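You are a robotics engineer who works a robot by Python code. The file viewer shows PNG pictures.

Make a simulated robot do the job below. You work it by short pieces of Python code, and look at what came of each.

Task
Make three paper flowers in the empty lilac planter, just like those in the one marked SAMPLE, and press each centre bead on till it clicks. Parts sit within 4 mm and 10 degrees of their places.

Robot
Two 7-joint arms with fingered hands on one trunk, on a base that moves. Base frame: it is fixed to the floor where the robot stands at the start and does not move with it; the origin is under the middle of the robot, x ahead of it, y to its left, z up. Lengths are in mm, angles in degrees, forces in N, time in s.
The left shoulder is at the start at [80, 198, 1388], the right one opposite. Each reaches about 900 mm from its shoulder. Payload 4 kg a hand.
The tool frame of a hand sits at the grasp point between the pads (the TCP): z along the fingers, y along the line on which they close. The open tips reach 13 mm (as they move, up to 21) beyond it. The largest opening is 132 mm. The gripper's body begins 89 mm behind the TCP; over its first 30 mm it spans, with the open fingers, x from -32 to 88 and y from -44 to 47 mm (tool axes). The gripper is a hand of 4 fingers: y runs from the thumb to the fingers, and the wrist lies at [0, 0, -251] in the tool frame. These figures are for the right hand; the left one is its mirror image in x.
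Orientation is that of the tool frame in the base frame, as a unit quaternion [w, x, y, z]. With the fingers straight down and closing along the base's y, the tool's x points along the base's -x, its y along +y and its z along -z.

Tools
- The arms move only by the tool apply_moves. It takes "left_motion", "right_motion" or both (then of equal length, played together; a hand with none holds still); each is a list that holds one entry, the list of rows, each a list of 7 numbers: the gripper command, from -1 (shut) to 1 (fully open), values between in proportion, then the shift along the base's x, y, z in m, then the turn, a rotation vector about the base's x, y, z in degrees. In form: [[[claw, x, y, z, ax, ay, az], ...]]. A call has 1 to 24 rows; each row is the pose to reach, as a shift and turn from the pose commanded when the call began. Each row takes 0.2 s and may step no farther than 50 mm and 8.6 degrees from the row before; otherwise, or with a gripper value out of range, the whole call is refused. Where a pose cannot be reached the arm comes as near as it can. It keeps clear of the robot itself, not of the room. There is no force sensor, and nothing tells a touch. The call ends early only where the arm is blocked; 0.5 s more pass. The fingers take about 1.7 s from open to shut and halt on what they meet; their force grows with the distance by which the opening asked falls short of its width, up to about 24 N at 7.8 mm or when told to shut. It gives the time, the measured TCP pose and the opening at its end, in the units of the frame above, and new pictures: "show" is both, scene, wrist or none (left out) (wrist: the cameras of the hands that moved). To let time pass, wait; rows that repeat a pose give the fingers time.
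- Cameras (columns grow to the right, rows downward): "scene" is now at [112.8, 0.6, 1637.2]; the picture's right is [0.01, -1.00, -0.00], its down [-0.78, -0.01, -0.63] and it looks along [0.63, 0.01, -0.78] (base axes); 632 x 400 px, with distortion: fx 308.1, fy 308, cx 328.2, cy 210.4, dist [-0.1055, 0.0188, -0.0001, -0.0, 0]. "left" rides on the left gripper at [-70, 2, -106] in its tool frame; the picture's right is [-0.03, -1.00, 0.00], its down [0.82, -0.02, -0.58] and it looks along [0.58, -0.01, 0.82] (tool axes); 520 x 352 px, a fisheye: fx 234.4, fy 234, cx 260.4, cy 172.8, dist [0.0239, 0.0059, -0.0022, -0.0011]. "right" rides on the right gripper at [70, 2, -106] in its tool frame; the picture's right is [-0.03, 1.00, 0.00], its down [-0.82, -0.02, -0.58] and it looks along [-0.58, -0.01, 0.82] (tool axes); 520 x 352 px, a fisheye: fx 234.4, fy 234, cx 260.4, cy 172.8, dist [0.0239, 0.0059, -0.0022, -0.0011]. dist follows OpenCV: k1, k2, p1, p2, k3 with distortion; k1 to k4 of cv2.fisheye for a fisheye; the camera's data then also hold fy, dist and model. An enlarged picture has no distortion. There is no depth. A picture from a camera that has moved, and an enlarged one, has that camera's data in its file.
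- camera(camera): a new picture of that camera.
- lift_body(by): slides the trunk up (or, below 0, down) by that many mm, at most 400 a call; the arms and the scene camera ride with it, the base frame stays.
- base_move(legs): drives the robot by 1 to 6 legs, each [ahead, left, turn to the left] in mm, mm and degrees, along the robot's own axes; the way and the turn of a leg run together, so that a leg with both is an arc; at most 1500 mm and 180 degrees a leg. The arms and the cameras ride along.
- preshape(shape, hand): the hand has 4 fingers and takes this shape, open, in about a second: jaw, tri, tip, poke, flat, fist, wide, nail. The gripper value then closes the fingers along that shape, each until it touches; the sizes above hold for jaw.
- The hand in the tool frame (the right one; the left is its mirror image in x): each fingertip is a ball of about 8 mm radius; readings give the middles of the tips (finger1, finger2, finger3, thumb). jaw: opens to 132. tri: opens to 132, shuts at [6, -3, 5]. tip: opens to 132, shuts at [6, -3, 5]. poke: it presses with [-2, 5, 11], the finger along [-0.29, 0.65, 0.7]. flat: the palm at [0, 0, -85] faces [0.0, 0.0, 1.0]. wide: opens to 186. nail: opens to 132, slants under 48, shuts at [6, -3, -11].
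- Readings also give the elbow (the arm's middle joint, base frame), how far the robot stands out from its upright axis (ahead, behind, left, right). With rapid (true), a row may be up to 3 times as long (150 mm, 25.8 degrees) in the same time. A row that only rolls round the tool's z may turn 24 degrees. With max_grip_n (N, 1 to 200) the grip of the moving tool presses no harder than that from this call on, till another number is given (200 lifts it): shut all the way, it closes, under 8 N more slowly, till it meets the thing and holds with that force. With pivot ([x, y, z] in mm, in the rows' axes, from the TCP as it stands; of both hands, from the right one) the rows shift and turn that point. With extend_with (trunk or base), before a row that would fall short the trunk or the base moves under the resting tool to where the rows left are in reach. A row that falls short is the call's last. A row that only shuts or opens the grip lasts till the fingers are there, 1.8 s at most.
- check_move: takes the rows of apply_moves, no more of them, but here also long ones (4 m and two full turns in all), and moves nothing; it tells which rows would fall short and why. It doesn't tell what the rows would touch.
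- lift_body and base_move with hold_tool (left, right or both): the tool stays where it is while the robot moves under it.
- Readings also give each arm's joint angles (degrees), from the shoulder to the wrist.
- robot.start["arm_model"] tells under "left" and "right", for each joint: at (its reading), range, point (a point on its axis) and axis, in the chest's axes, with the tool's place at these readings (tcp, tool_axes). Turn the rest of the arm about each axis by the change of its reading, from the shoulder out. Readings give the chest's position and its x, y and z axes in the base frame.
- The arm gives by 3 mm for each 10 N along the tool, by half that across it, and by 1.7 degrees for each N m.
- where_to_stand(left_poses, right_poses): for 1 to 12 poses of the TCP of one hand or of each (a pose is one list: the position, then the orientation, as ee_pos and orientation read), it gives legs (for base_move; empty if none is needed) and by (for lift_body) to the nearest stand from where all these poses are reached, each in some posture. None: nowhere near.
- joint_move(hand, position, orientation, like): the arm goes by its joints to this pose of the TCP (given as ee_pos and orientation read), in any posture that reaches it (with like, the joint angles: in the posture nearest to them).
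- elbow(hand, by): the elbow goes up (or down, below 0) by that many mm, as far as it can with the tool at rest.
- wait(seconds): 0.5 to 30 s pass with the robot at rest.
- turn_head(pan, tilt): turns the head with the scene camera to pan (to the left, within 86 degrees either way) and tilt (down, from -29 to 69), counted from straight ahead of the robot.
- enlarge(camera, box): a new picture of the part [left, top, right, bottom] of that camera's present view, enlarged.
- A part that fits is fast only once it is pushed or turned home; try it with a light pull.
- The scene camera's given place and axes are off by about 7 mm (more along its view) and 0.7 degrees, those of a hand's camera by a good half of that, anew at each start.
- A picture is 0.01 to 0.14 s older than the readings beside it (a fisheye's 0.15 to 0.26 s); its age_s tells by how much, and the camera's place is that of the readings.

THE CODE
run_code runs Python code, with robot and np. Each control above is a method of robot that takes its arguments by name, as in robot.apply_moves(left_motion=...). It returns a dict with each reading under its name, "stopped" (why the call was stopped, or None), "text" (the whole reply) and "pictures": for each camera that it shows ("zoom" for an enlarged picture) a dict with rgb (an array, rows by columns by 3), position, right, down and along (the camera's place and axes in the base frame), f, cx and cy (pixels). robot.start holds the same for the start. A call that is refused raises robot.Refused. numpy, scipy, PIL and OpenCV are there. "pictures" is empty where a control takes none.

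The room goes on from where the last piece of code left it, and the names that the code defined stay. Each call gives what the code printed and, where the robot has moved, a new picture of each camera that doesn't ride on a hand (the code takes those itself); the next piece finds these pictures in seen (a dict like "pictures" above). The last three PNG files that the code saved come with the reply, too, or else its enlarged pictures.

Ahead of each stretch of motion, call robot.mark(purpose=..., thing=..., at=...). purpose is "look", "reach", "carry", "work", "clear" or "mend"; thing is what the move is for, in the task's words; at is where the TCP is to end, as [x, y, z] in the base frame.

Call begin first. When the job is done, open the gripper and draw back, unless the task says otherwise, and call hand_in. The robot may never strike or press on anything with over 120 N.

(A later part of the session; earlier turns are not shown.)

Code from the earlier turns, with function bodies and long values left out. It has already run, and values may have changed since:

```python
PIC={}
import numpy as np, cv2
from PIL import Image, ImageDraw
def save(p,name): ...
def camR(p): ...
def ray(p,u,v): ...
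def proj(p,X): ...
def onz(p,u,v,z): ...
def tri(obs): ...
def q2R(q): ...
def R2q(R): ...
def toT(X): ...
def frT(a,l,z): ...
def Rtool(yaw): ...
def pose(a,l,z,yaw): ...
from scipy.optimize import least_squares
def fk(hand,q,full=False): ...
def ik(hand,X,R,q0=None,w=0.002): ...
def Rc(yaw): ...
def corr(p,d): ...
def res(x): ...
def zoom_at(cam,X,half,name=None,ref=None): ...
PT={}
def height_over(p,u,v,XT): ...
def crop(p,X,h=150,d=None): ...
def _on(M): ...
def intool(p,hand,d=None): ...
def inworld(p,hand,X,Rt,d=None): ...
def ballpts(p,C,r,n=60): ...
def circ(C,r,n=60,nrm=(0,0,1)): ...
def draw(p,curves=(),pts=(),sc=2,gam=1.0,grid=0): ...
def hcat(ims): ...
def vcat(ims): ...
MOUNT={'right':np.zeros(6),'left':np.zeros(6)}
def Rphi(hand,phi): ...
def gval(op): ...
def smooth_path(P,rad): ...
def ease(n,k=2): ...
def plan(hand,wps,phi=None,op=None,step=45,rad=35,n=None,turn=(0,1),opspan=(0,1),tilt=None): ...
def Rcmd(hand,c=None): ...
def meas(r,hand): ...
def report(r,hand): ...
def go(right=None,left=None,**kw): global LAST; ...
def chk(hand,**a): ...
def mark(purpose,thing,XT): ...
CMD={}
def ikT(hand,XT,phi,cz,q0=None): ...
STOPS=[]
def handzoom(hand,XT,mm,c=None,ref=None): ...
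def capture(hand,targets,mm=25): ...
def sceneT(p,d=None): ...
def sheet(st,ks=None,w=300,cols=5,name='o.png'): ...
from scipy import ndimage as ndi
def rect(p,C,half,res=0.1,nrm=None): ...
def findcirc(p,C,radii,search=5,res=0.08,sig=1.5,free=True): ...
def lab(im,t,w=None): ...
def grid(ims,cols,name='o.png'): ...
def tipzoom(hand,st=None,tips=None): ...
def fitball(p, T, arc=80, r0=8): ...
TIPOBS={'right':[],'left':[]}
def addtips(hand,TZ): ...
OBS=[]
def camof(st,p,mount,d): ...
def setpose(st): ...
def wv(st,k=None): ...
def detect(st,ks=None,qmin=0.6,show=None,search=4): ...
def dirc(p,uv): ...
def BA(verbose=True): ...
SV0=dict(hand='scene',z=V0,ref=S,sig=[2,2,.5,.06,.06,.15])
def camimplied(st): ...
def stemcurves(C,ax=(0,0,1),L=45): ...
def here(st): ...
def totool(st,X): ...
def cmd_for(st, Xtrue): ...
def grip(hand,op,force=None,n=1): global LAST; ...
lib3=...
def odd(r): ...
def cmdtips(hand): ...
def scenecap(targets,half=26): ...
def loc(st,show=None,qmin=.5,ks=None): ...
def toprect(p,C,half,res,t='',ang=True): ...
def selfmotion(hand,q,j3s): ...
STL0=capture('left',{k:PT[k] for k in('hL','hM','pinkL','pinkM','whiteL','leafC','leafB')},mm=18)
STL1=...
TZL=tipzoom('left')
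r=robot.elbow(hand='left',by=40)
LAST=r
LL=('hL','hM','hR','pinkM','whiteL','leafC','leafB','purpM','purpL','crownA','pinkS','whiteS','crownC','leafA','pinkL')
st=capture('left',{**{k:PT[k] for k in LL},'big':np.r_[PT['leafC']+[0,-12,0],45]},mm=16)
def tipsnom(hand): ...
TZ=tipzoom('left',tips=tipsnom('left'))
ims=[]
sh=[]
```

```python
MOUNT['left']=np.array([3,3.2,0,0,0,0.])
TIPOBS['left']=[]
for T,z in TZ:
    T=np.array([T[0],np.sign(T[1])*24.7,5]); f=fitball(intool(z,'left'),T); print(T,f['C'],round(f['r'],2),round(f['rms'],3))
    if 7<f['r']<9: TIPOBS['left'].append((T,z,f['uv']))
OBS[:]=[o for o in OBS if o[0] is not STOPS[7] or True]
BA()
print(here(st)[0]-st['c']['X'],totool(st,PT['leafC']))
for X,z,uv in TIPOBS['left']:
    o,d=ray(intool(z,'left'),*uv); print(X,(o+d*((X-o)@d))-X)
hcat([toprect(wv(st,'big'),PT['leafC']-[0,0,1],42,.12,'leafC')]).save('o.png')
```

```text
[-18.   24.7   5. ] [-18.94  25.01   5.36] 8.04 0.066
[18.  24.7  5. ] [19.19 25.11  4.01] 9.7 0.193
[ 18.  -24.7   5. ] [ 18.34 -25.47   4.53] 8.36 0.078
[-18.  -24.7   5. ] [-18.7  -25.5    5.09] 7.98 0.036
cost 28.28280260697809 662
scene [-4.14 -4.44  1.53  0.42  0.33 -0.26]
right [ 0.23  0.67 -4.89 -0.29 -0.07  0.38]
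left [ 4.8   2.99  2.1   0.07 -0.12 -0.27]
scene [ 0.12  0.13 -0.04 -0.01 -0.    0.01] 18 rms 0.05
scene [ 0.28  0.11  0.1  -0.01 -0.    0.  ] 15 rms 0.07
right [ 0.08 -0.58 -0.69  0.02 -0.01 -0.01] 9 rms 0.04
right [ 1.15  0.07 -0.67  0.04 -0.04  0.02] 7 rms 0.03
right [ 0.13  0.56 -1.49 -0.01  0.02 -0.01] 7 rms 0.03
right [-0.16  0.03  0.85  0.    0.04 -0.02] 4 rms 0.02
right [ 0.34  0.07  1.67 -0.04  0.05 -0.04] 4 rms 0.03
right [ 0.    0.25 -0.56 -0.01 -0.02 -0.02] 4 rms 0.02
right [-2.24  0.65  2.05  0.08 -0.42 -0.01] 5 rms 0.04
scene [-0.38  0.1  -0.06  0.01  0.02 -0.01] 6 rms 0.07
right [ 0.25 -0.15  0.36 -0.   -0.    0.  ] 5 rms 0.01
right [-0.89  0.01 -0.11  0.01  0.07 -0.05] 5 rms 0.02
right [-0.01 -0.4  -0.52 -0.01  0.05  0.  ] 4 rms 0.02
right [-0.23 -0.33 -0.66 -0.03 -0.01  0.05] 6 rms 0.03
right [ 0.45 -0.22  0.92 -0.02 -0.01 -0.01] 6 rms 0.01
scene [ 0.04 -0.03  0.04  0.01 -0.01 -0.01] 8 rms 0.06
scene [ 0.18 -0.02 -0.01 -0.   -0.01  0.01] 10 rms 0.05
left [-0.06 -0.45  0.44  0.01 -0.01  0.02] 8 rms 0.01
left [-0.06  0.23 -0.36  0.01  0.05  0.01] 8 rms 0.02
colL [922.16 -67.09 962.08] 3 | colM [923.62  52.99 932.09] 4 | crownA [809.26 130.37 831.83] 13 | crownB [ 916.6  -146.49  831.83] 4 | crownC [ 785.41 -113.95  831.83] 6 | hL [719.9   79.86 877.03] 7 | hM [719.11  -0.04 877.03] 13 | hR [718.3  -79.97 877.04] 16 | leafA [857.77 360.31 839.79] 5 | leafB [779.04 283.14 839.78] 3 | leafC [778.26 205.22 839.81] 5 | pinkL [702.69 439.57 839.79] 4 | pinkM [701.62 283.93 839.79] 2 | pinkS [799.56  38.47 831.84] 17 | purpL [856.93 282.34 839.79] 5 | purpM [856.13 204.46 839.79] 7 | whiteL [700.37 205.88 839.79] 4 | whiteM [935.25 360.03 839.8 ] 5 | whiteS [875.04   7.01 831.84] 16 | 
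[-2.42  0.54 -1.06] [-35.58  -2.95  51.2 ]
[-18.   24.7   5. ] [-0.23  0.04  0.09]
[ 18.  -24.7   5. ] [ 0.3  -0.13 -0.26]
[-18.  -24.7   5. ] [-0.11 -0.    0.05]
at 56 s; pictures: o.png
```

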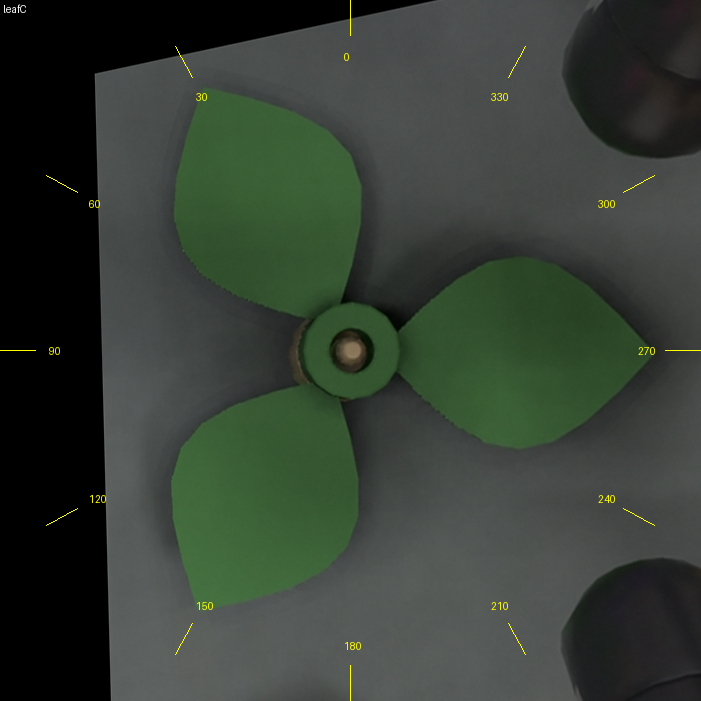

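```python
def aim(st,X,want):
    """commanded position that puts world point X at tool point want (same orientation)"""
    P,R=here(st); return st['c']['X']+R@(totool(st,X)-np.array(want,float))
T=aim(st,PT['leafC'],(-37.5,0,4.2)); print(T)
mark('reach','first leaves',T)
go(left=dict(wps=[T+[0,0,20],T],op=30,step=18,opspan=(0,.5)))
def handcap(hand,extra={},lm=None,mm=15):
    lm=lm or LIVE
    c=CMD[hand]; tg={k:PT[k] for k in lm if np.linalg.norm((PT[k]-c['X'])[:2])<260}
    tg.update({k:np.r_[c['X']+Rcmd(hand)@np.array(v[:3],float),v[3]] for k,v in extra.items()})
    return loc(capture(hand,tg,mm=mm),ks=list(lm))
LIVE=['hM','hR','pinkM','whiteL','leafC','leafB','purpM','purpL','crownA','pinkS','whiteS','crownC','crownB','leafA','pinkL','whiteM']
st=handcap('left',{'big':(-30,0,5,42)})
print(totool(st,PT['leafC']))
draw(intool(st['z']['big'],'left'),[ballpts(intool(st['z']['big'],'left'),t,8) for t in tipsnom('left')],sc=2,gam=.7).save('o.png')
```

```text
[780.59 167.17 844.99]
left t 57.5 cmd [780.59 167.17 844.99] phi 90 read-cmd [-2.62  0.63  1.31] fk-cmd [-3.02  1.87  1.9 ] rot [ 0.09 -0.07 -0.28] gap 29.1 chest z 1346.2 stopped None
   q [-20.5, 12.0, 35.5, 50.0, 138.8, 120.2, -21.7] tips [[-17.7, 23.6, 4.8], [17.7, 23.1, 4.6], [18.4, -23.2, 5.0], [-17.7, -23.2, 4.9]]
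loc left ['whiteL', 'leafC', 'purpM', 'pinkS'] d [-0.19 -0.44 -1.41  0.03  0.01  0.05] maxres 0.03 true-cmd [-2.81  0.19 -0.1 ]
[-37.86  -0.37   5.14]
at 58 s; pictures: scene, o.png
```

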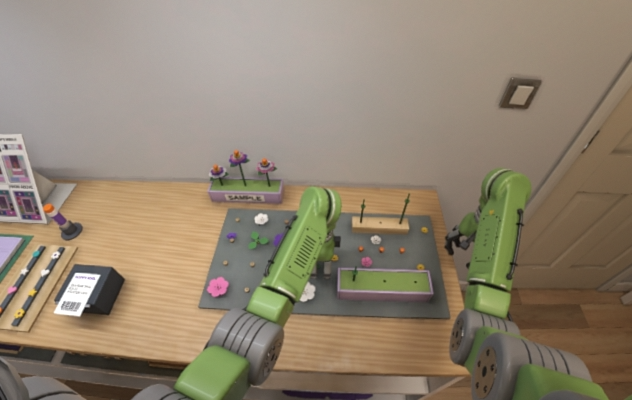

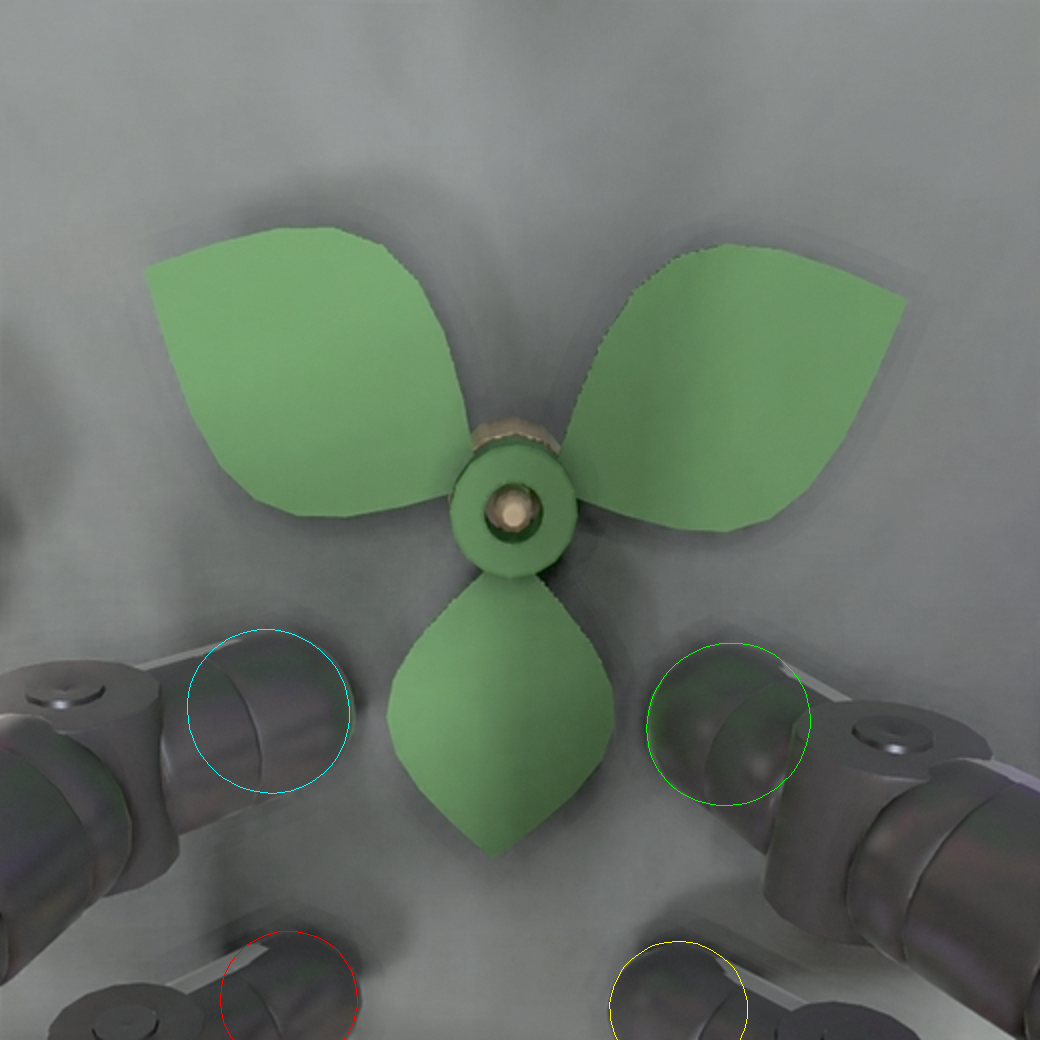

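```python
go(left=dict(wps=[CMD['left']['X']+[0.3,0.2,-1.3]]))
grip('left',0,force=3)
st=handcap('left',{'big':(-30,0,5,42)},lm=[k for k in LIVE if k!='leafC'])
def hub(st,k,guess,search=4):
    p=intool(st['z'][k],st['hand']); X=np.array(guess,float)
    for i in range(2):
        f=findcirc(p,X,[2.55,5.7],search=search)
        o=np.array(p['position']); Xn=f['X']
        if i==0: X=Xn
    dz=(5.72/f['r'][1]-1)*(X[2]-o[2])
    print('hub',f['X'],'r',f['r'],'q',round(f['q'],2),'dz by size',round(dz,1)); return f
f=hub(st,'big',(-37.5,0,3.9))
draw(intool(st['z']['big'],'left'),[circ(f['X'],5.7)],sc=2,gam=.7).save('o.png')
```

```text
left t 57.9 cmd [780.89 167.37 843.69] phi 90 read-cmd [-3.48 -0.15  3.11] fk-cmd [-3.13  1.95  2.78] rot [ 0.09 -0.07 -0.21] gap 29.1 chest z 1346.2 stopped None
   q [-20.5, 12.1, 35.4, 49.9, 138.8, 120.1, -21.7] tips [[-17.7, 23.6, 4.8], [17.7, 23.1, 4.6], [18.4, -23.2, 5.0], [-17.7, -23.2, 4.9]]
left t 59.0 cmd [780.89 167.37 843.69] phi 90 read-cmd [-2.86  1.28  0.61] fk-cmd [-2.82  1.82  2.04] rot [ 0.09 -0.07 -0.21] gap 13.0 chest z 1346.2 stopped None
   q [-20.5, 12.2, 35.2, 49.9, 138.9, 119.9, -21.6] tips [[-18.2, 17.3, 5.2], [18.3, 8.6, 5.2], [17.9, -10.3, 4.7], [-17.1, -16.9, 4.6]]
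loc left ['whiteL', 'purpM', 'pinkS'] d [ 0.69 -1.13  0.88  0.02 -0.    0.02] maxres 0.01 true-cmd [-2.16  0.15  1.49]
hub [-38.87   0.76   3.9 ] r [2.64 5.62] q 0.91 dz by size 2.0
at 59 s; pictures: scene, o.png
```

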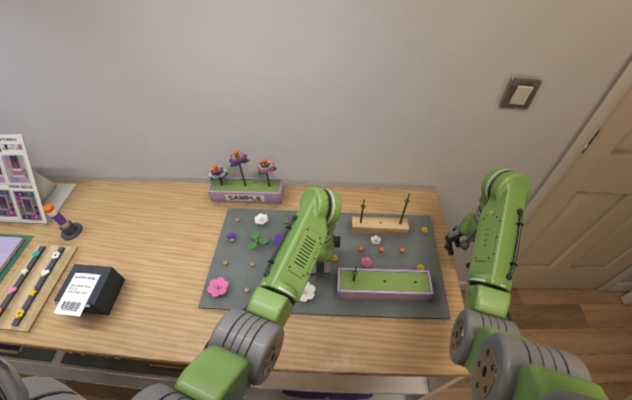

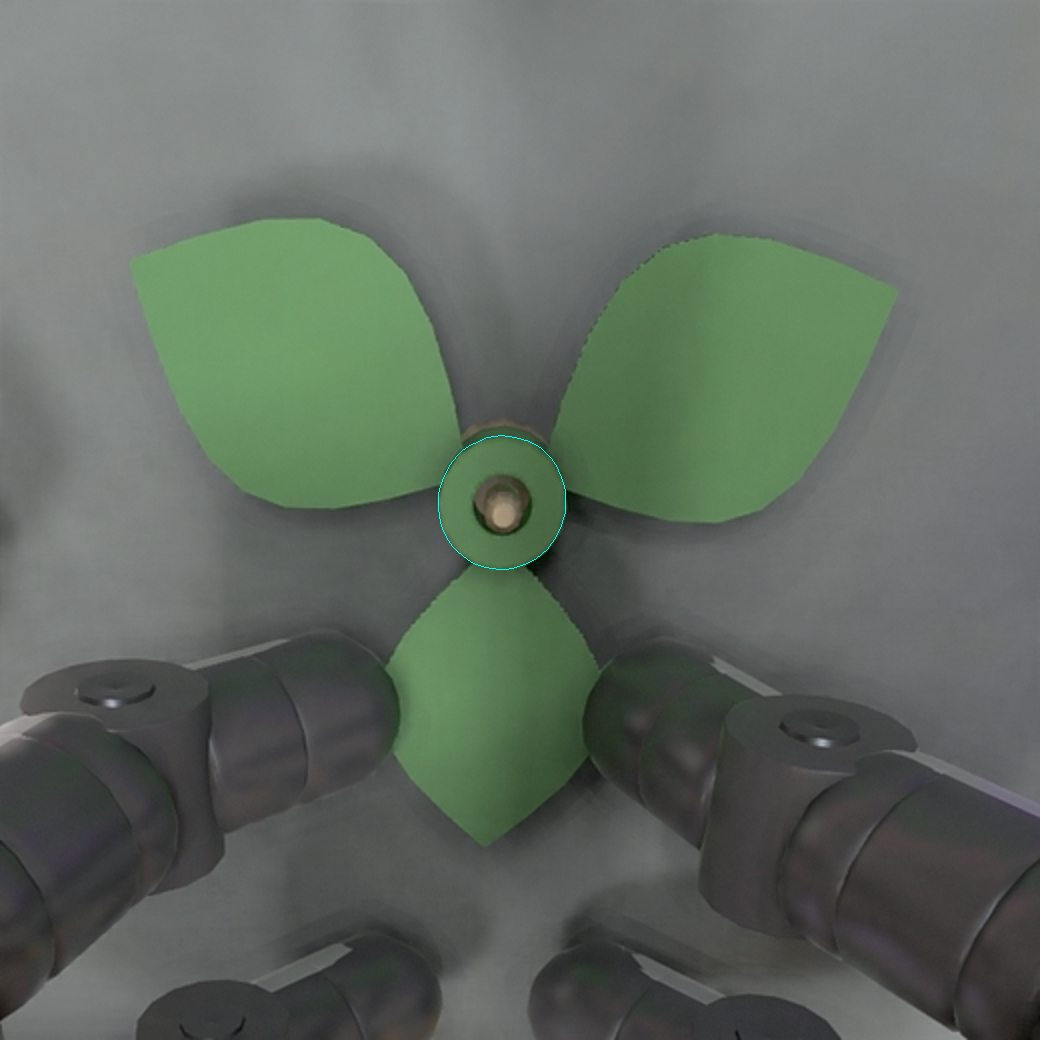

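```python
mark('carry','first leaves',(719.9,42,930))
go(left=dict(wps=[CMD['left']['X']+[0,0,16]],step=7))
LIVE.remove('leafC')
st=handcap('left',{'big':(-30,0,5,42)})
f=hub(st,'big',(-38,0,5.5))
zs=zoom_at('scene',frT(778,200,855),30)
hcat([draw(intool(st['z']['big'],'left'),[circ(f['X'],5.7)],sc=2,gam=.7),draw(zs,sc=1)]).save('o.png')
```

```text
left t 60.3 cmd [780.89 167.37 859.69] phi 90 read-cmd [-2.23  1.98  0.41] fk-cmd [-1.26  2.15  1.63] rot [ 0.09 -0.07 -0.21] gap 0.0 chest z 1346.2 stopped None
   q [-20.4, 11.7, 37.5, 50.2, 137.1, 123.0, -23.5] tips [[-18.3, 8.9, 5.2], [18.9, 6.4, 6.0], [17.1, -7.1, 5.9], [-17.5, -7.0, 5.3]]
loc left ['whiteL', 'purpM', 'pinkS'] d [ 1.44 -1.58 -0.07  0.01 -0.01  0.01] maxres 0.01 true-cmd [-0.79  0.41  0.34]
hub [-41.01   2.15   5.5 ] r [2.38 5.06] q 0.75 dz by size 14.3
at 60 s; pictures: scene, o.png
```

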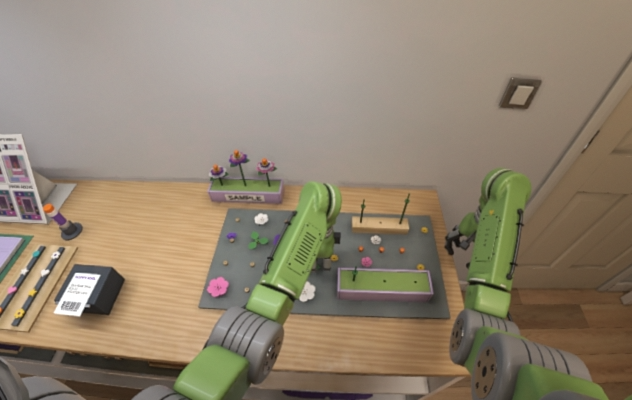

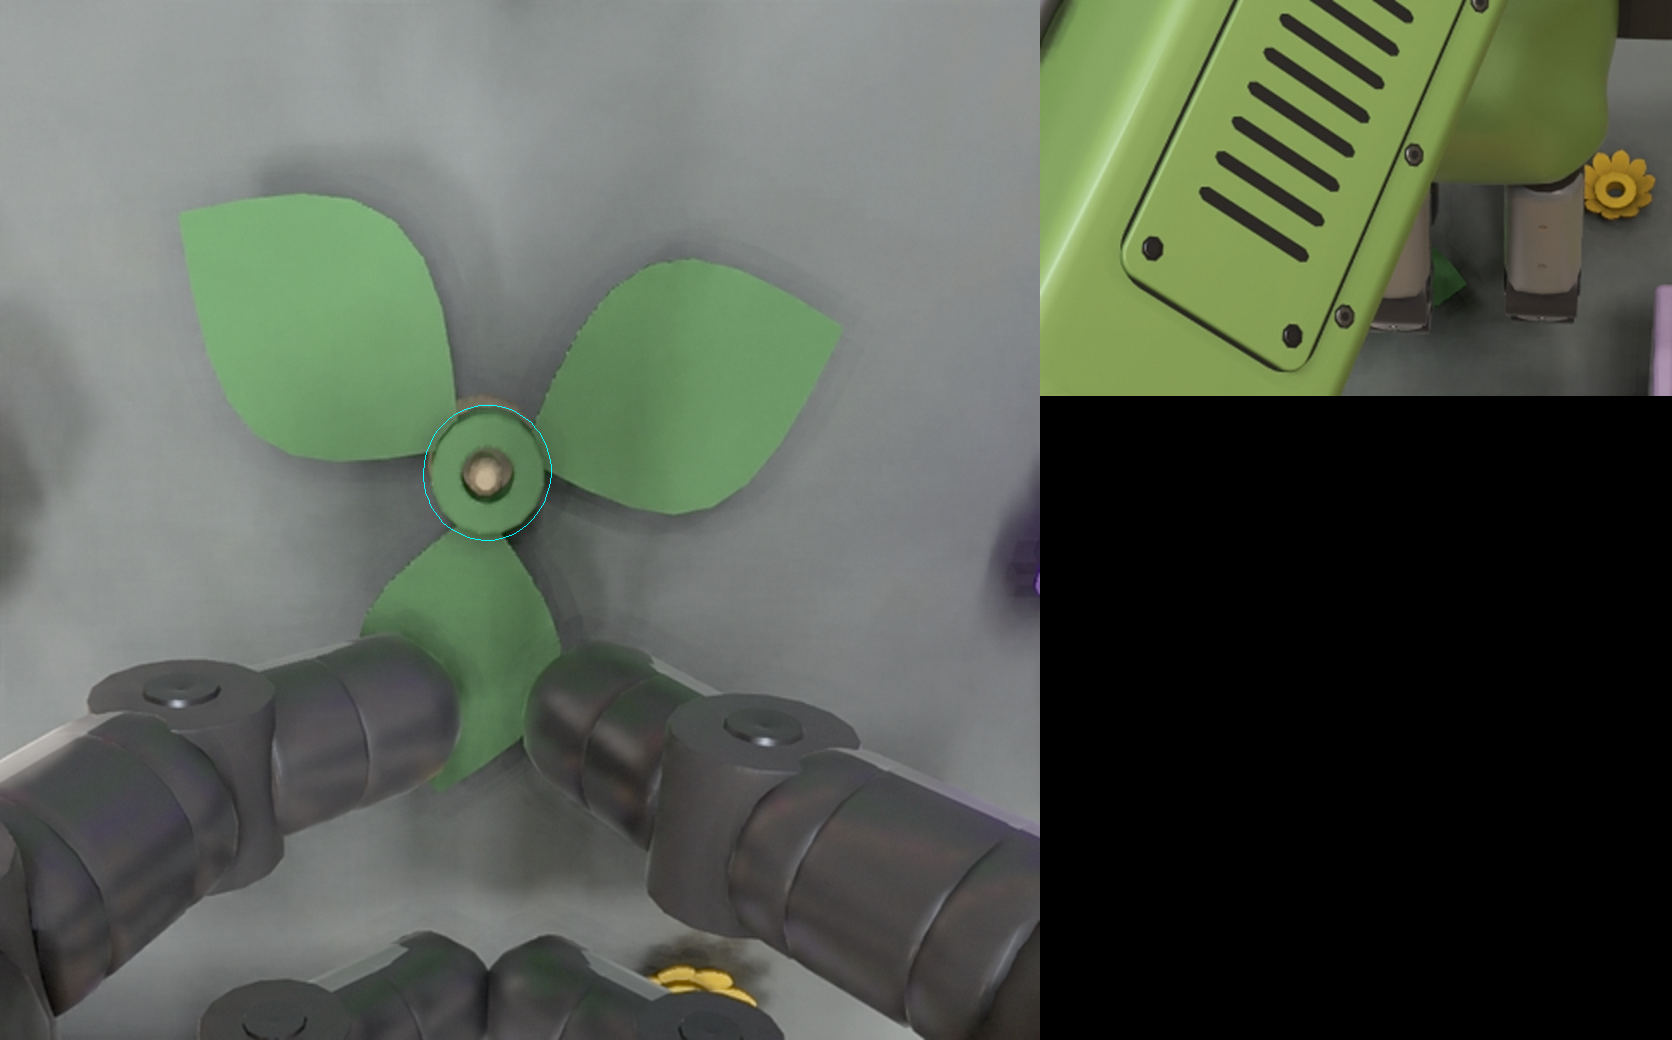

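```python
ims=[]
for ref in (PIC['left0'],STL0['ref']):
  for T in [(-18,74,5),(18,74,5),(18,-74,5),(-18,-74,5)]:
    T=np.array(T,float); p=intool(ref,'left'); p['rgb']=ref['rgb']
    f=fitball(p,T,arc=70); print(T,f['C'],round(f['r'],2),round(f['rms'],3))
# leaf outline from above, laid over the oblique view at several heights
top=wv([s for s in STOPS if s['hand']=='left' and 'big' in s['z']][0],'big')
px=[(520,256),(560,265),(600,298),(652,354),(600,410),(558,441),(520,448),(480,440),(440,412),(400,372),(400,330),(440,290),(480,265),(520,256)]
outl=np.array([PT['leafC']+[-(v-350)*.12,-(u-350)*.12,0] for u,v in px])
p=wv(SV0,'leafC')
im=draw(p,[outl-[0,0,z] for z in(0,2,4)]+[circ(PT['leafC']-[0,0,z],5.7) for z in(0,5,6)],sc=3)
u,v=proj(p,PT['leafC'])*3; im.crop((u-400,v-350,u+500,v+300)).save('o.png')
```

```text
[-18.  74.   5.] [-18.06  73.79   5.16] 8.01 0.103
[18. 74.  5.] [18.48 74.14  4.55] 8.48 0.104
[ 18. -74.   5.] [ 18.69 -73.8    4.62] 8.61 0.152
[-18. -74.   5.] [-18.02 -73.94   5.05] 8.34 0.116
[-18.  74.   5.] [-18.03  73.71   5.2 ] 8.0 0.087
[18. 74.  5.] [18.47 74.04  4.61] 8.42 0.124
[ 18. -74.   5.] [ 18.54 -73.51   4.94] 8.27 0.138
[-18. -74.   5.] [-18.01 -73.83   5.13] 8.27 0.112
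at 60 s; pictures: o.png
```

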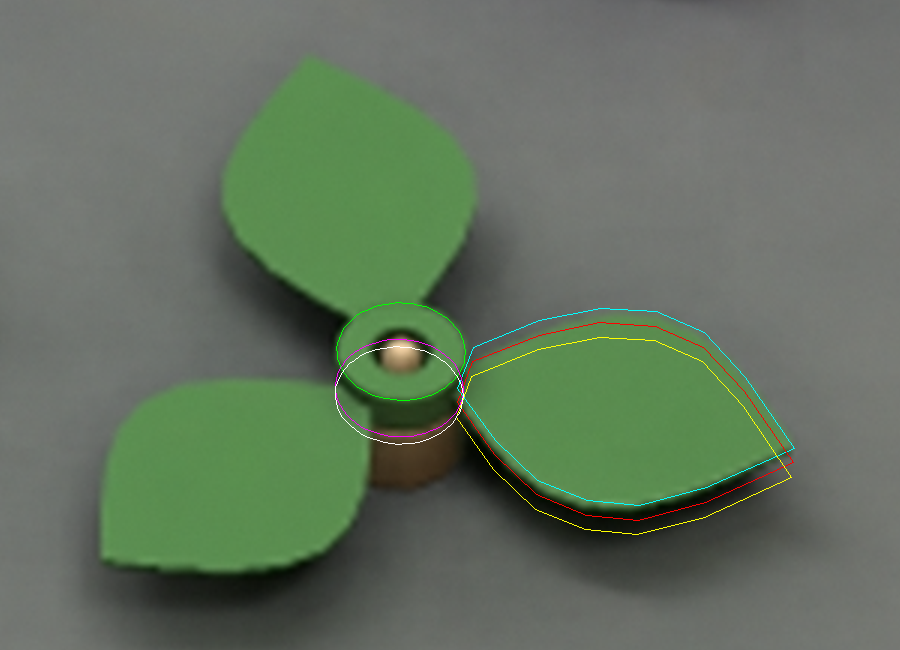

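```python
def colmask(im,col):
    f=im.astype(float)+1; R_,G_,B_=f[...,0],f[...,1],f[...,2]
    if col=='leaf': return (G_>1.22*R_)&(G_>1.25*B_)
    if col=='pink': return (R_>1.35*G_)&(B_>1.05*G_)
    if col=='purp': return (B_>1.5*G_)&(B_>1.1*R_)&(B_>50)
    if col=='crown': return (R_>1.8*B_)&(G_>1.45*B_)&(R_>1.05*G_)
    if col=='white': return (f.min(-1)>0.72*np.percentile(f.min(-1),92))
def yawof(p,C,col,n,r1,r2,show=None,nrm=None):
    res=.12; im=rect(p,C,r2+3,res,nrm); m=colmask(im,col).astype(float); c=im.shape[0]//2
    t=np.radians(np.arange(0,360,1.)); rs=np.linspace(r1,r2,30)
    prof=ndi.map_coordinates(m,[c-np.outer(np.cos(t),rs)/res,c-np.outer(np.sin(t),rs)/res],order=1).mean(1)
    h=(prof*np.exp(1j*n*t)).sum(); y=np.degrees(np.angle(h))/n
    if show is not None:
        I=Image.fromarray(im); D=ImageDraw.Draw(I)
        for k in range(n):
            a=np.radians(y+k*360/n); D.line([c,c,c-np.sin(a)*(r2+2)/res,c-np.cos(a)*(r2+2)/res],fill='cyan')
        show.append(lab(I,'%s %.1f'%(col,y),420))
    return y,abs(h)/max(prof.sum(),1e-9)
PT['leafC']=findcirc(wv(st,'big'),PT['leafC'],[2.55,5.7])['X']; print(PT['leafC'])
tp=[onz(wv(st,'big'),u/2,v/2,839.8)-PT['leafC'] for u,v in[(178,213),(842,328),(437,793)]]
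print([np.degrees(np.arctan2(t[1],t[0]))%120 for t in tp])
yl=np.mean([np.degrees(np.arctan2(t[1],t[0]))%120 for t in tp]); ph=yl+30; print(ph)
def aimphi(hand,X,want,phi,off=0,tilt=(0,0,0)):
    return np.array(X,float)-Rcmd(hand,dict(phi=phi,tilt=np.array(tilt,float)))@np.array(want,float)-off
off=here(st)[0]-st['c']['X']; T=aimphi('left',PT['leafC'],(0,9.4,3.5),ph,off); print(T)
mark('mend','first leaves',T)
go(left=dict(wps=[T*[1,1,0]+[-3,-12,868],T+[0,0,16]],phi=ph,op=28.5,opspan=(0,.3),turn=(0,.85)),max_grip_n=20)
LIVE.append('leafC')
st=handcap('left',{'big':(0,5,20,45)}); print(totool(st,PT['leafC']))
sh=[]; p=intool(st['z']['big'],'left')
im=draw(p,[ballpts(p,t+[0,0,16],8) for t in tipsnom('left')],sc=2,gam=.7); im.save('o.png')
```

```text
[778.45 205.52 839.81]
[np.float64(23.153485949993126), np.float64(22.937710127013407), np.float64(22.904201985443237)]
52.99846602081659
[786.75 199.46 842.98]
left t 62.0 cmd [786.75 199.46 858.98] phi 53.0 read-cmd [-0.39 -0.14  1.02] fk-cmd [-2.32  1.43  2.36] rot [-0.04  0.25 -0.08] gap 29.4 chest z 1346.2 stopped None
   q [-16.6, 9.2, 42.7, 46.4, 138.1, 121.8, -63.5] tips [[-18.4, 22.4, 4.7], [17.6, 22.3, 5.0], [18.1, -22.2, 5.3], [-18.9, -21.9, 4.7]]
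loc left ['hM', 'pinkM', 'leafB', 'purpM', 'leafC'] d [-0.65 -0.4   1.22  0.31 -0.16 -0.31] maxres 2.88 true-cmd [-1.03 -0.54  2.25]
[-0.76  9.71 21.44]
at 62 s; pictures: scene, o.png
```

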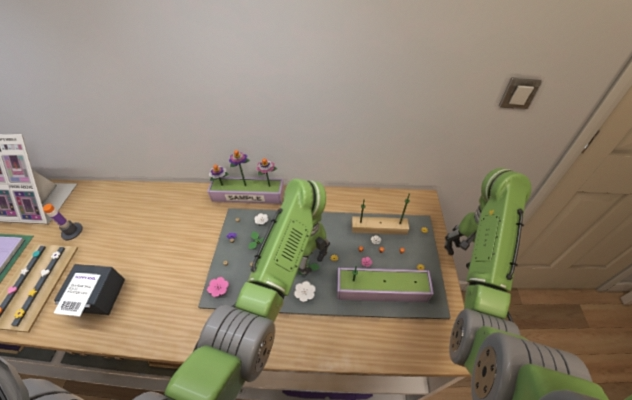

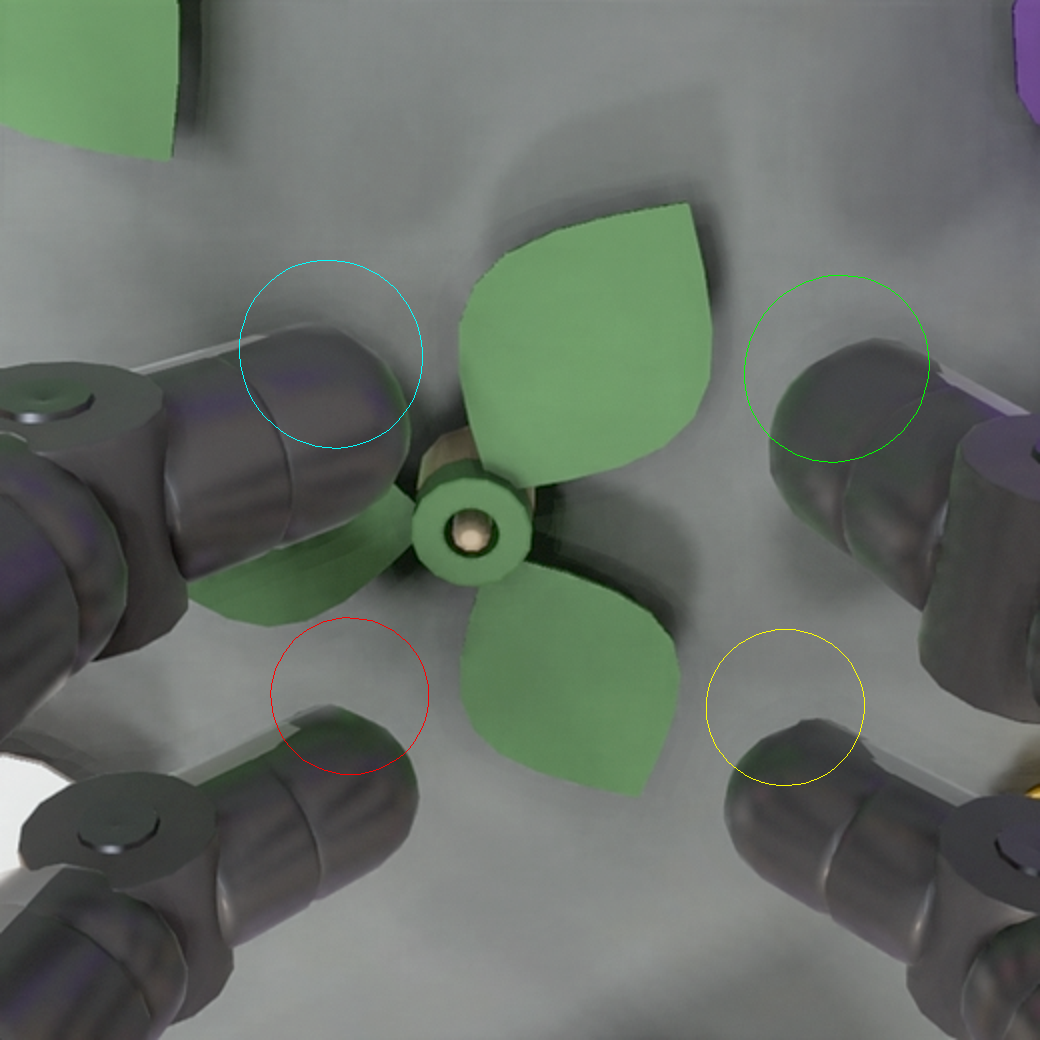

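```python
def loc(st,show=None,qmin=.5,ks=None):
    setpose(st); detect(st,ks,show=show,qmin=qmin)
    sig=np.array([1,1,.5,.06,.06,.08] if st['hand']=='scene' else [1.5,1.5,1.2,.15,.15,.15]); drop=[]
    def fit(ob):
        X=np.array([PT[o[1]] for o in ob]); D=np.array([dirc(o[2],o[3]) for o in ob])
        def res(d):
            q=camof(st,ob[0][2],MOUNT[st['hand']],d); c=(X-q['position'])@np.array([q['right'],q['down'],q['along']]).T
            return np.r_[((c-D*(c*D).sum(1)[:,None])/0.12).ravel(),d/sig]
        so=least_squares(res,np.zeros(6),loss='soft_l1'); return so,np.linalg.norm(so.fun[:-6].reshape(-1,3),axis=1)*.12
    ob=[o for o in OBS if o[0] is st]
    if not ob: print('loc: no landmarks'); return st
    so,e=fit(ob)
    while e.max()>0.3 and len(ob)>2:
        i=int(np.argmin([fit(ob[:j]+ob[j+1:])[0].cost for j in range(len(ob))])); o=ob.pop(i); drop.append(o[1])
        OBS[:]=[x for x in OBS if x is not o]; so,e=fit(ob)
    st['d']=so.x
    print('loc',st['hand'],[o[1] for o in ob],'dropped',drop,'d',st['d'],'maxres',round(e.max(),2),*(['true-cmd',here(st)[0]-st['c']['X']] if st['hand']!='scene' else []))
    return st
st['d']=np.zeros(6); loc(st,ks=LIVE); print(totool(st,PT['leafC']))
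T=aim(st,PT['leafC'],(0,9.4,3.2)); print(T)
go(left=dict(wps=[T+[0,0,10],T],step=7,rad=3))
st=handcap('left',{'big':(0,5,5,42)}); print(totool(st,PT['leafC']))
p=intool(st['z']['big'],'left'); draw(p,[ballpts(p,t,8) for t in tipsnom('left')],sc=2,gam=.7).save('o.png')
```

```text
loc left ['pinkM', 'leafB', 'purpM', 'leafC'] dropped ['hM'] d [-0.16 -0.24  1.63  0.04  0.06  0.04] maxres 0.05 true-cmd [-0.54 -0.38  2.65]
[-0.52  9.99 21.84]
[786.52 200.24 840.33]
left t 63.2 cmd [786.52 200.24 840.33] phi 53.0 read-cmd [-0.57 -0.21  1.77] fk-cmd [-1.93  1.46  2.97] rot [0.03 0.16 0.03] gap 29.8 chest z 1346.2 stopped None
   q [-16.5, 10.1, 39.7, 46.1, 140.2, 118.1, -61.4] tips [[-18.4, 22.4, 4.7], [17.6, 22.3, 5.0], [18.1, -22.2, 5.3], [-18.9, -21.9, 4.7]]
loc left ['pinkM', 'leafB', 'purpM', 'leafC'] dropped [] d [-0.04  0.34  2.65  0.11  0.16 -0.06] maxres 0.07 true-cmd [-0.6   0.13  4.41]
[0.37 9.03 4.98]
at 63 s; pictures: scene, o.png
```

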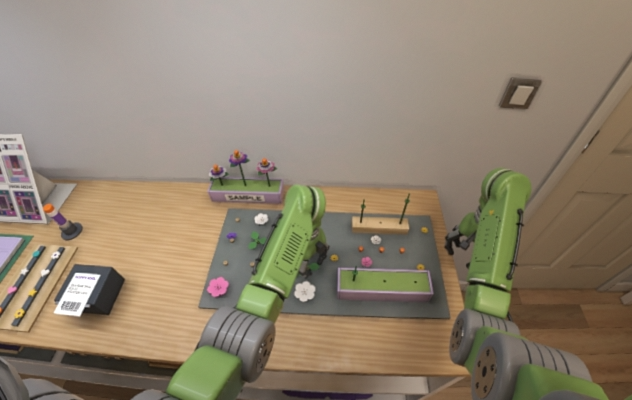

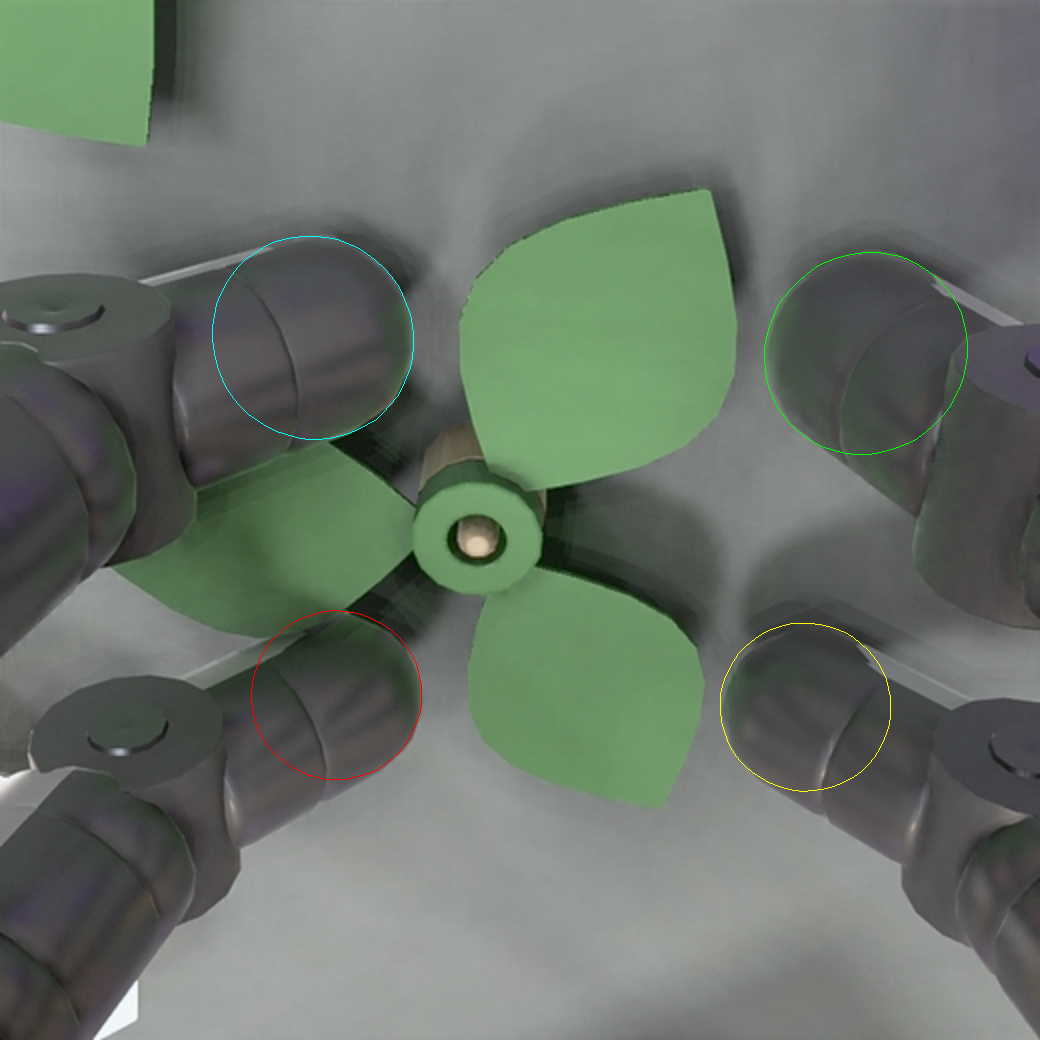

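```python
p=intool(st['z']['big'],'left')
for z in(3,4,5,6):
    A=onz(p,(709+.5)/2-.5,(189+.5)/2-.5,z); B=onz(p,(664+.5)/2-.5,(807+.5)/2-.5,z); f=findcirc(p,[0,9,z],[2.55,5.7]); print(z,np.linalg.norm(A-B),A,B,f['X'],f['r'])
```

```text
3 60.99683087954848 [-31.64  -8.14   3.  ] [29.34 -9.58  3.  ] [-0.79  9.03  3.  ] [2.58 5.62]
4 61.567426623798035 [-31.33  -8.26   4.  ] [30.22 -9.71  4.  ] [-0.19  9.07  4.  ] [2.6  5.67]
5 62.13802236804759 [-31.02  -8.38   5.  ] [31.11 -9.85  5.  ] [0.42 9.1  5.  ] [2.63 5.73]
6 62.708618112297145 [-30.7   -8.51   6.  ] [31.99 -9.99  6.  ] [1.02 9.15 6.  ] [2.65 5.78]
at 63 s; pictures: none, as the robot has not moved
```

```python
R_=Rcmd('left')
go(left=dict(wps=[CMD['left']['X']+R_@[0.3,-0.8,2.2]]))
st=handcap('left',{'big':(0,5,5,42)}); print(totool(st,PT['leafC']))
grip('left',18.5,force=3)
st=handcap('left',{'big':(0,5,5,42)},lm=[k for k in LIVE if k!='leafC']); print(totool(st,PT['leafC']))
f=hub(st,'big',(0,9.5,3.2))
p=intool(st['z']['big'],'left'); draw(p,[ballpts(p,np.array(t),8) for t in LAST['left_fingertips']],sc=2,gam=.7).save('o.png')
```

```text
left t 63.5 cmd [786.97 199.52 838.13] phi 53.0 read-cmd [-0.67  0.72  4.47] fk-cmd [-2.05  1.78  4.84] rot [0.09 0.07 0.03] gap 29.7 chest z 1346.2 stopped None
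   q [-16.6, 10.3, 39.5, 46.0, 140.2, 117.9, -61.2] tips [[-18.5, 22.8, 4.6], [17.1, 23.1, 5.5], [18.1, -22.2, 5.3], [-18.9, -21.9, 4.7]]
loc left ['pinkM', 'leafB', 'purpM'] dropped ['leafC'] d [-0.57  0.23 -0.05  0.03  0.15  0.01] maxres 0.07 true-cmd [-1.24  0.95  4.42]
[0.33 8.84 2.77]
left t 64.2 cmd [786.97 199.52 838.13] phi 53.0 read-cmd [-1.01  0.83  4.37] fk-cmd [-2.39  1.57  5.14] rot [0.28 0.2  0.14] gap 21.4 chest z 1347.3 stopped None
   q [-16.6, 10.4, 39.4, 45.8, 140.1, 117.9, -61.1] tips [[-18.5, 20.3, 5.2], [17.5, 17.3, 4.8], [17.6, -17.8, 5.2], [-18.1, -17.2, 5.2]]
loc left ['pinkM', 'leafB', 'purpM'] dropped [] d [-0.36 -0.04  0.26  0.02  0.08 -0.01] maxres 0.05 true-cmd [-1.37  0.79  4.63]
[0.13 8.83 3.  ]
hub [0.53 9.83 3.2 ] r [2.67 5.8 ] q 0.83 dz by size -1.4
at 64 s; pictures: scene, o.png
```

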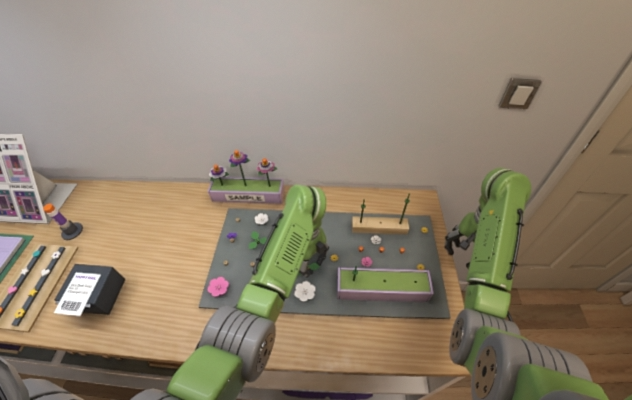

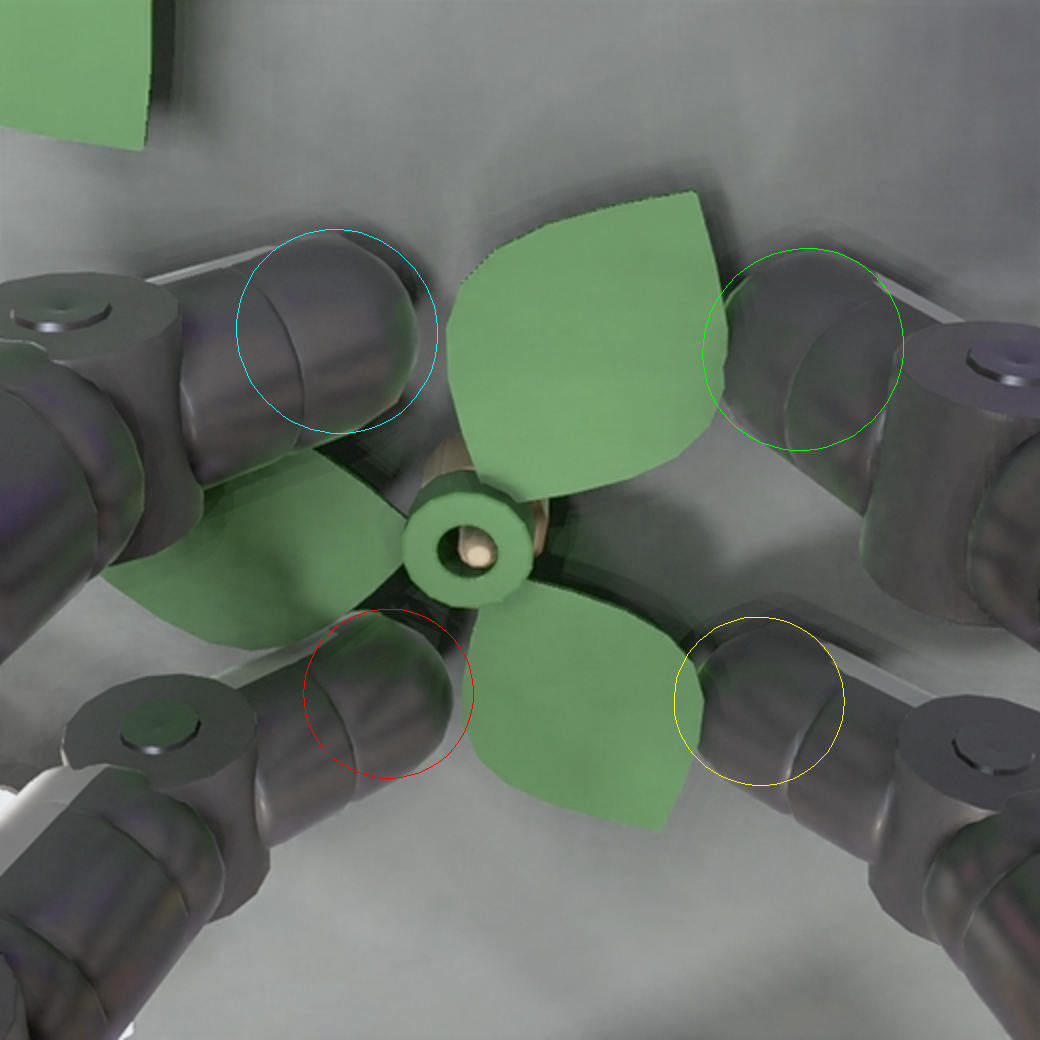

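```python
lib3=lib3.replace("r=robot.apply_moves(**{h+'_motion':[o[0]] for h,o in out.items()},**kw)","r=robot.apply_moves(**{h+'_motion':[o[0]+[o[0][-1]]*min(settle,24-len(o[0]))] for h,o in out.items()},**kw)").replace("def go(right=None,left=None,**kw):","def go(right=None,left=None,settle=1,**kw):")
open('lib3.py','w').write(lib3); exec(lib3)
go(left=dict(wps=[CMD['left']['X']+[0,0,5.3]],op=28.5),settle=2,max_grip_n=20)
st=handcap('left',{'big':(0,5,5,42)}); print(totool(st,PT['leafC']))
f=hub(st,'big',(0,9.5,4))
zs=zoom_at('scene',frT(*CMD['right']['X']),22)
p=intool(st['z']['big'],'left'); hcat([draw(p,[ballpts(p,t,8) for t in tipsnom('left')],sc=1,gam=.7),draw(zs,sc=2,gam=.6)]).save('o.png')
```

```text
left t 65.1 cmd [786.97 199.52 843.43] phi 53.0 read-cmd [-2.94 -0.05  1.97] fk-cmd [-2.53  1.81  2.49] rot [ 0.03  0.16 -0.08] gap 27.5 chest z 1345.5 stopped None
   q [-16.6, 9.9, 40.2, 46.3, 139.8, 118.8, -61.7] tips [[-17.7, 21.8, 4.8], [18.8, 22.3, 4.6], [17.5, -21.9, 5.1], [-18.6, -22.4, 4.4]]
loc left ['pinkM', 'leafB', 'purpM'] dropped ['leafC'] d [ 2.03  0.29 -0.38  0.02  0.1   0.02] maxres 0.06 true-cmd [-0.91  0.24  1.58]
[-0.03  9.52  5.23]
hub [-0.02  8.86  4.  ] r [2.6  5.66] q 0.88 dz by size 1.1
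at 65 s; pictures: scene, o.png
```

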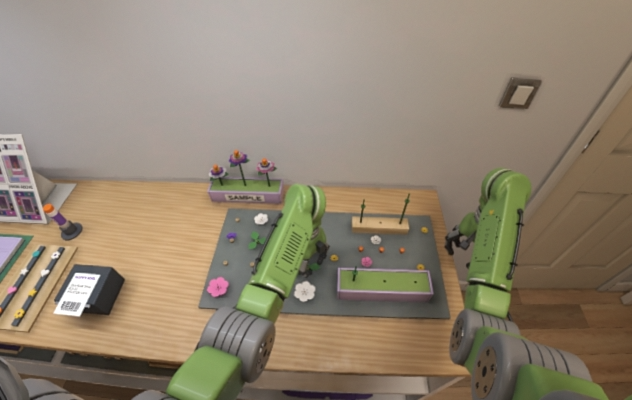

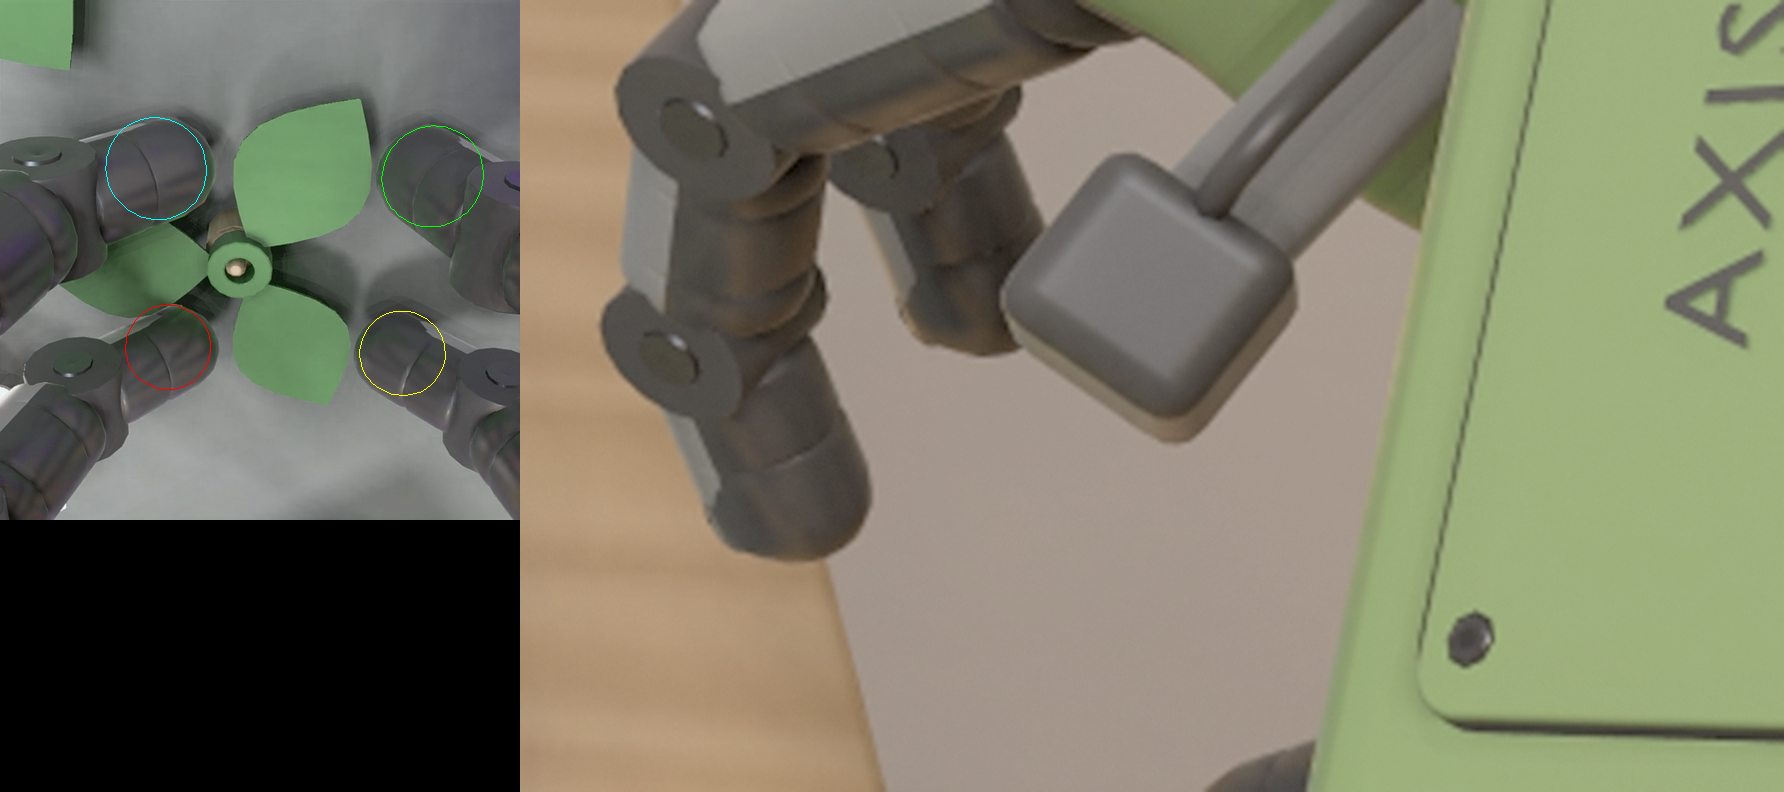

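```python
go(left=dict(wps=[CMD['left']['X']+Rcmd('left')@[0.4,-0.5,1.6]]),settle=2)
grip('left',18.5,force=3,n=2)
st=handcap('left',{'big':(0,5,5,42)},lm=[k for k in LIVE if k!='leafC']); print(totool(st,PT['leafC']))
f=hub(st,'big',(0,9.5,3.5))
p=intool(st['z']['big'],'left'); draw(p,[ballpts(p,np.array(t),8) for t in LAST['left_fingertips']],sc=2,gam=.7).save('o.png')
```

```text
left t 65.8 cmd [787.13 198.9  841.83] phi 53.0 read-cmd [-1.69  1.09  1.07] fk-cmd [-2.1   2.31  1.99] rot [ 0.03  0.16 -0.08] gap 27.8 chest z 1345.6 stopped None
   q [-16.6, 10.3, 39.7, 46.0, 140.1, 118.3, -61.4] tips [[-17.7, 21.8, 4.8], [18.8, 22.3, 4.6], [17.5, -21.9, 5.1], [-18.6, -22.4, 4.4]]
left t 67.0 cmd [787.13 198.9  841.83] phi 53.0 read-cmd [-1.98  1.73  1.17] fk-cmd [-2.35  2.53  2.29] rot [ 0.03  0.16 -0.08] gap 19.6 chest z 1345.7 stopped None
   q [-16.6, 10.3, 39.7, 46.0, 140.0, 118.3, -61.4] tips [[-18.3, 17.0, 4.4], [18.0, 15.7, 5.0], [17.8, -14.8, 3.2], [-18.6, -15.8, 3.6]]
loc left ['pinkM', 'leafB', 'purpM'] dropped [] d [ 0.78 -1.03  0.66  0.04  0.15  0.08] maxres 0.07 true-cmd [-1.2   0.7   1.82]
[-0.24  9.52  3.88]
hub [0.56 9.4  3.5 ] r [2.63 5.53] q 0.52 dz by size 3.6
at 67 s; pictures: scene, o.png
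```

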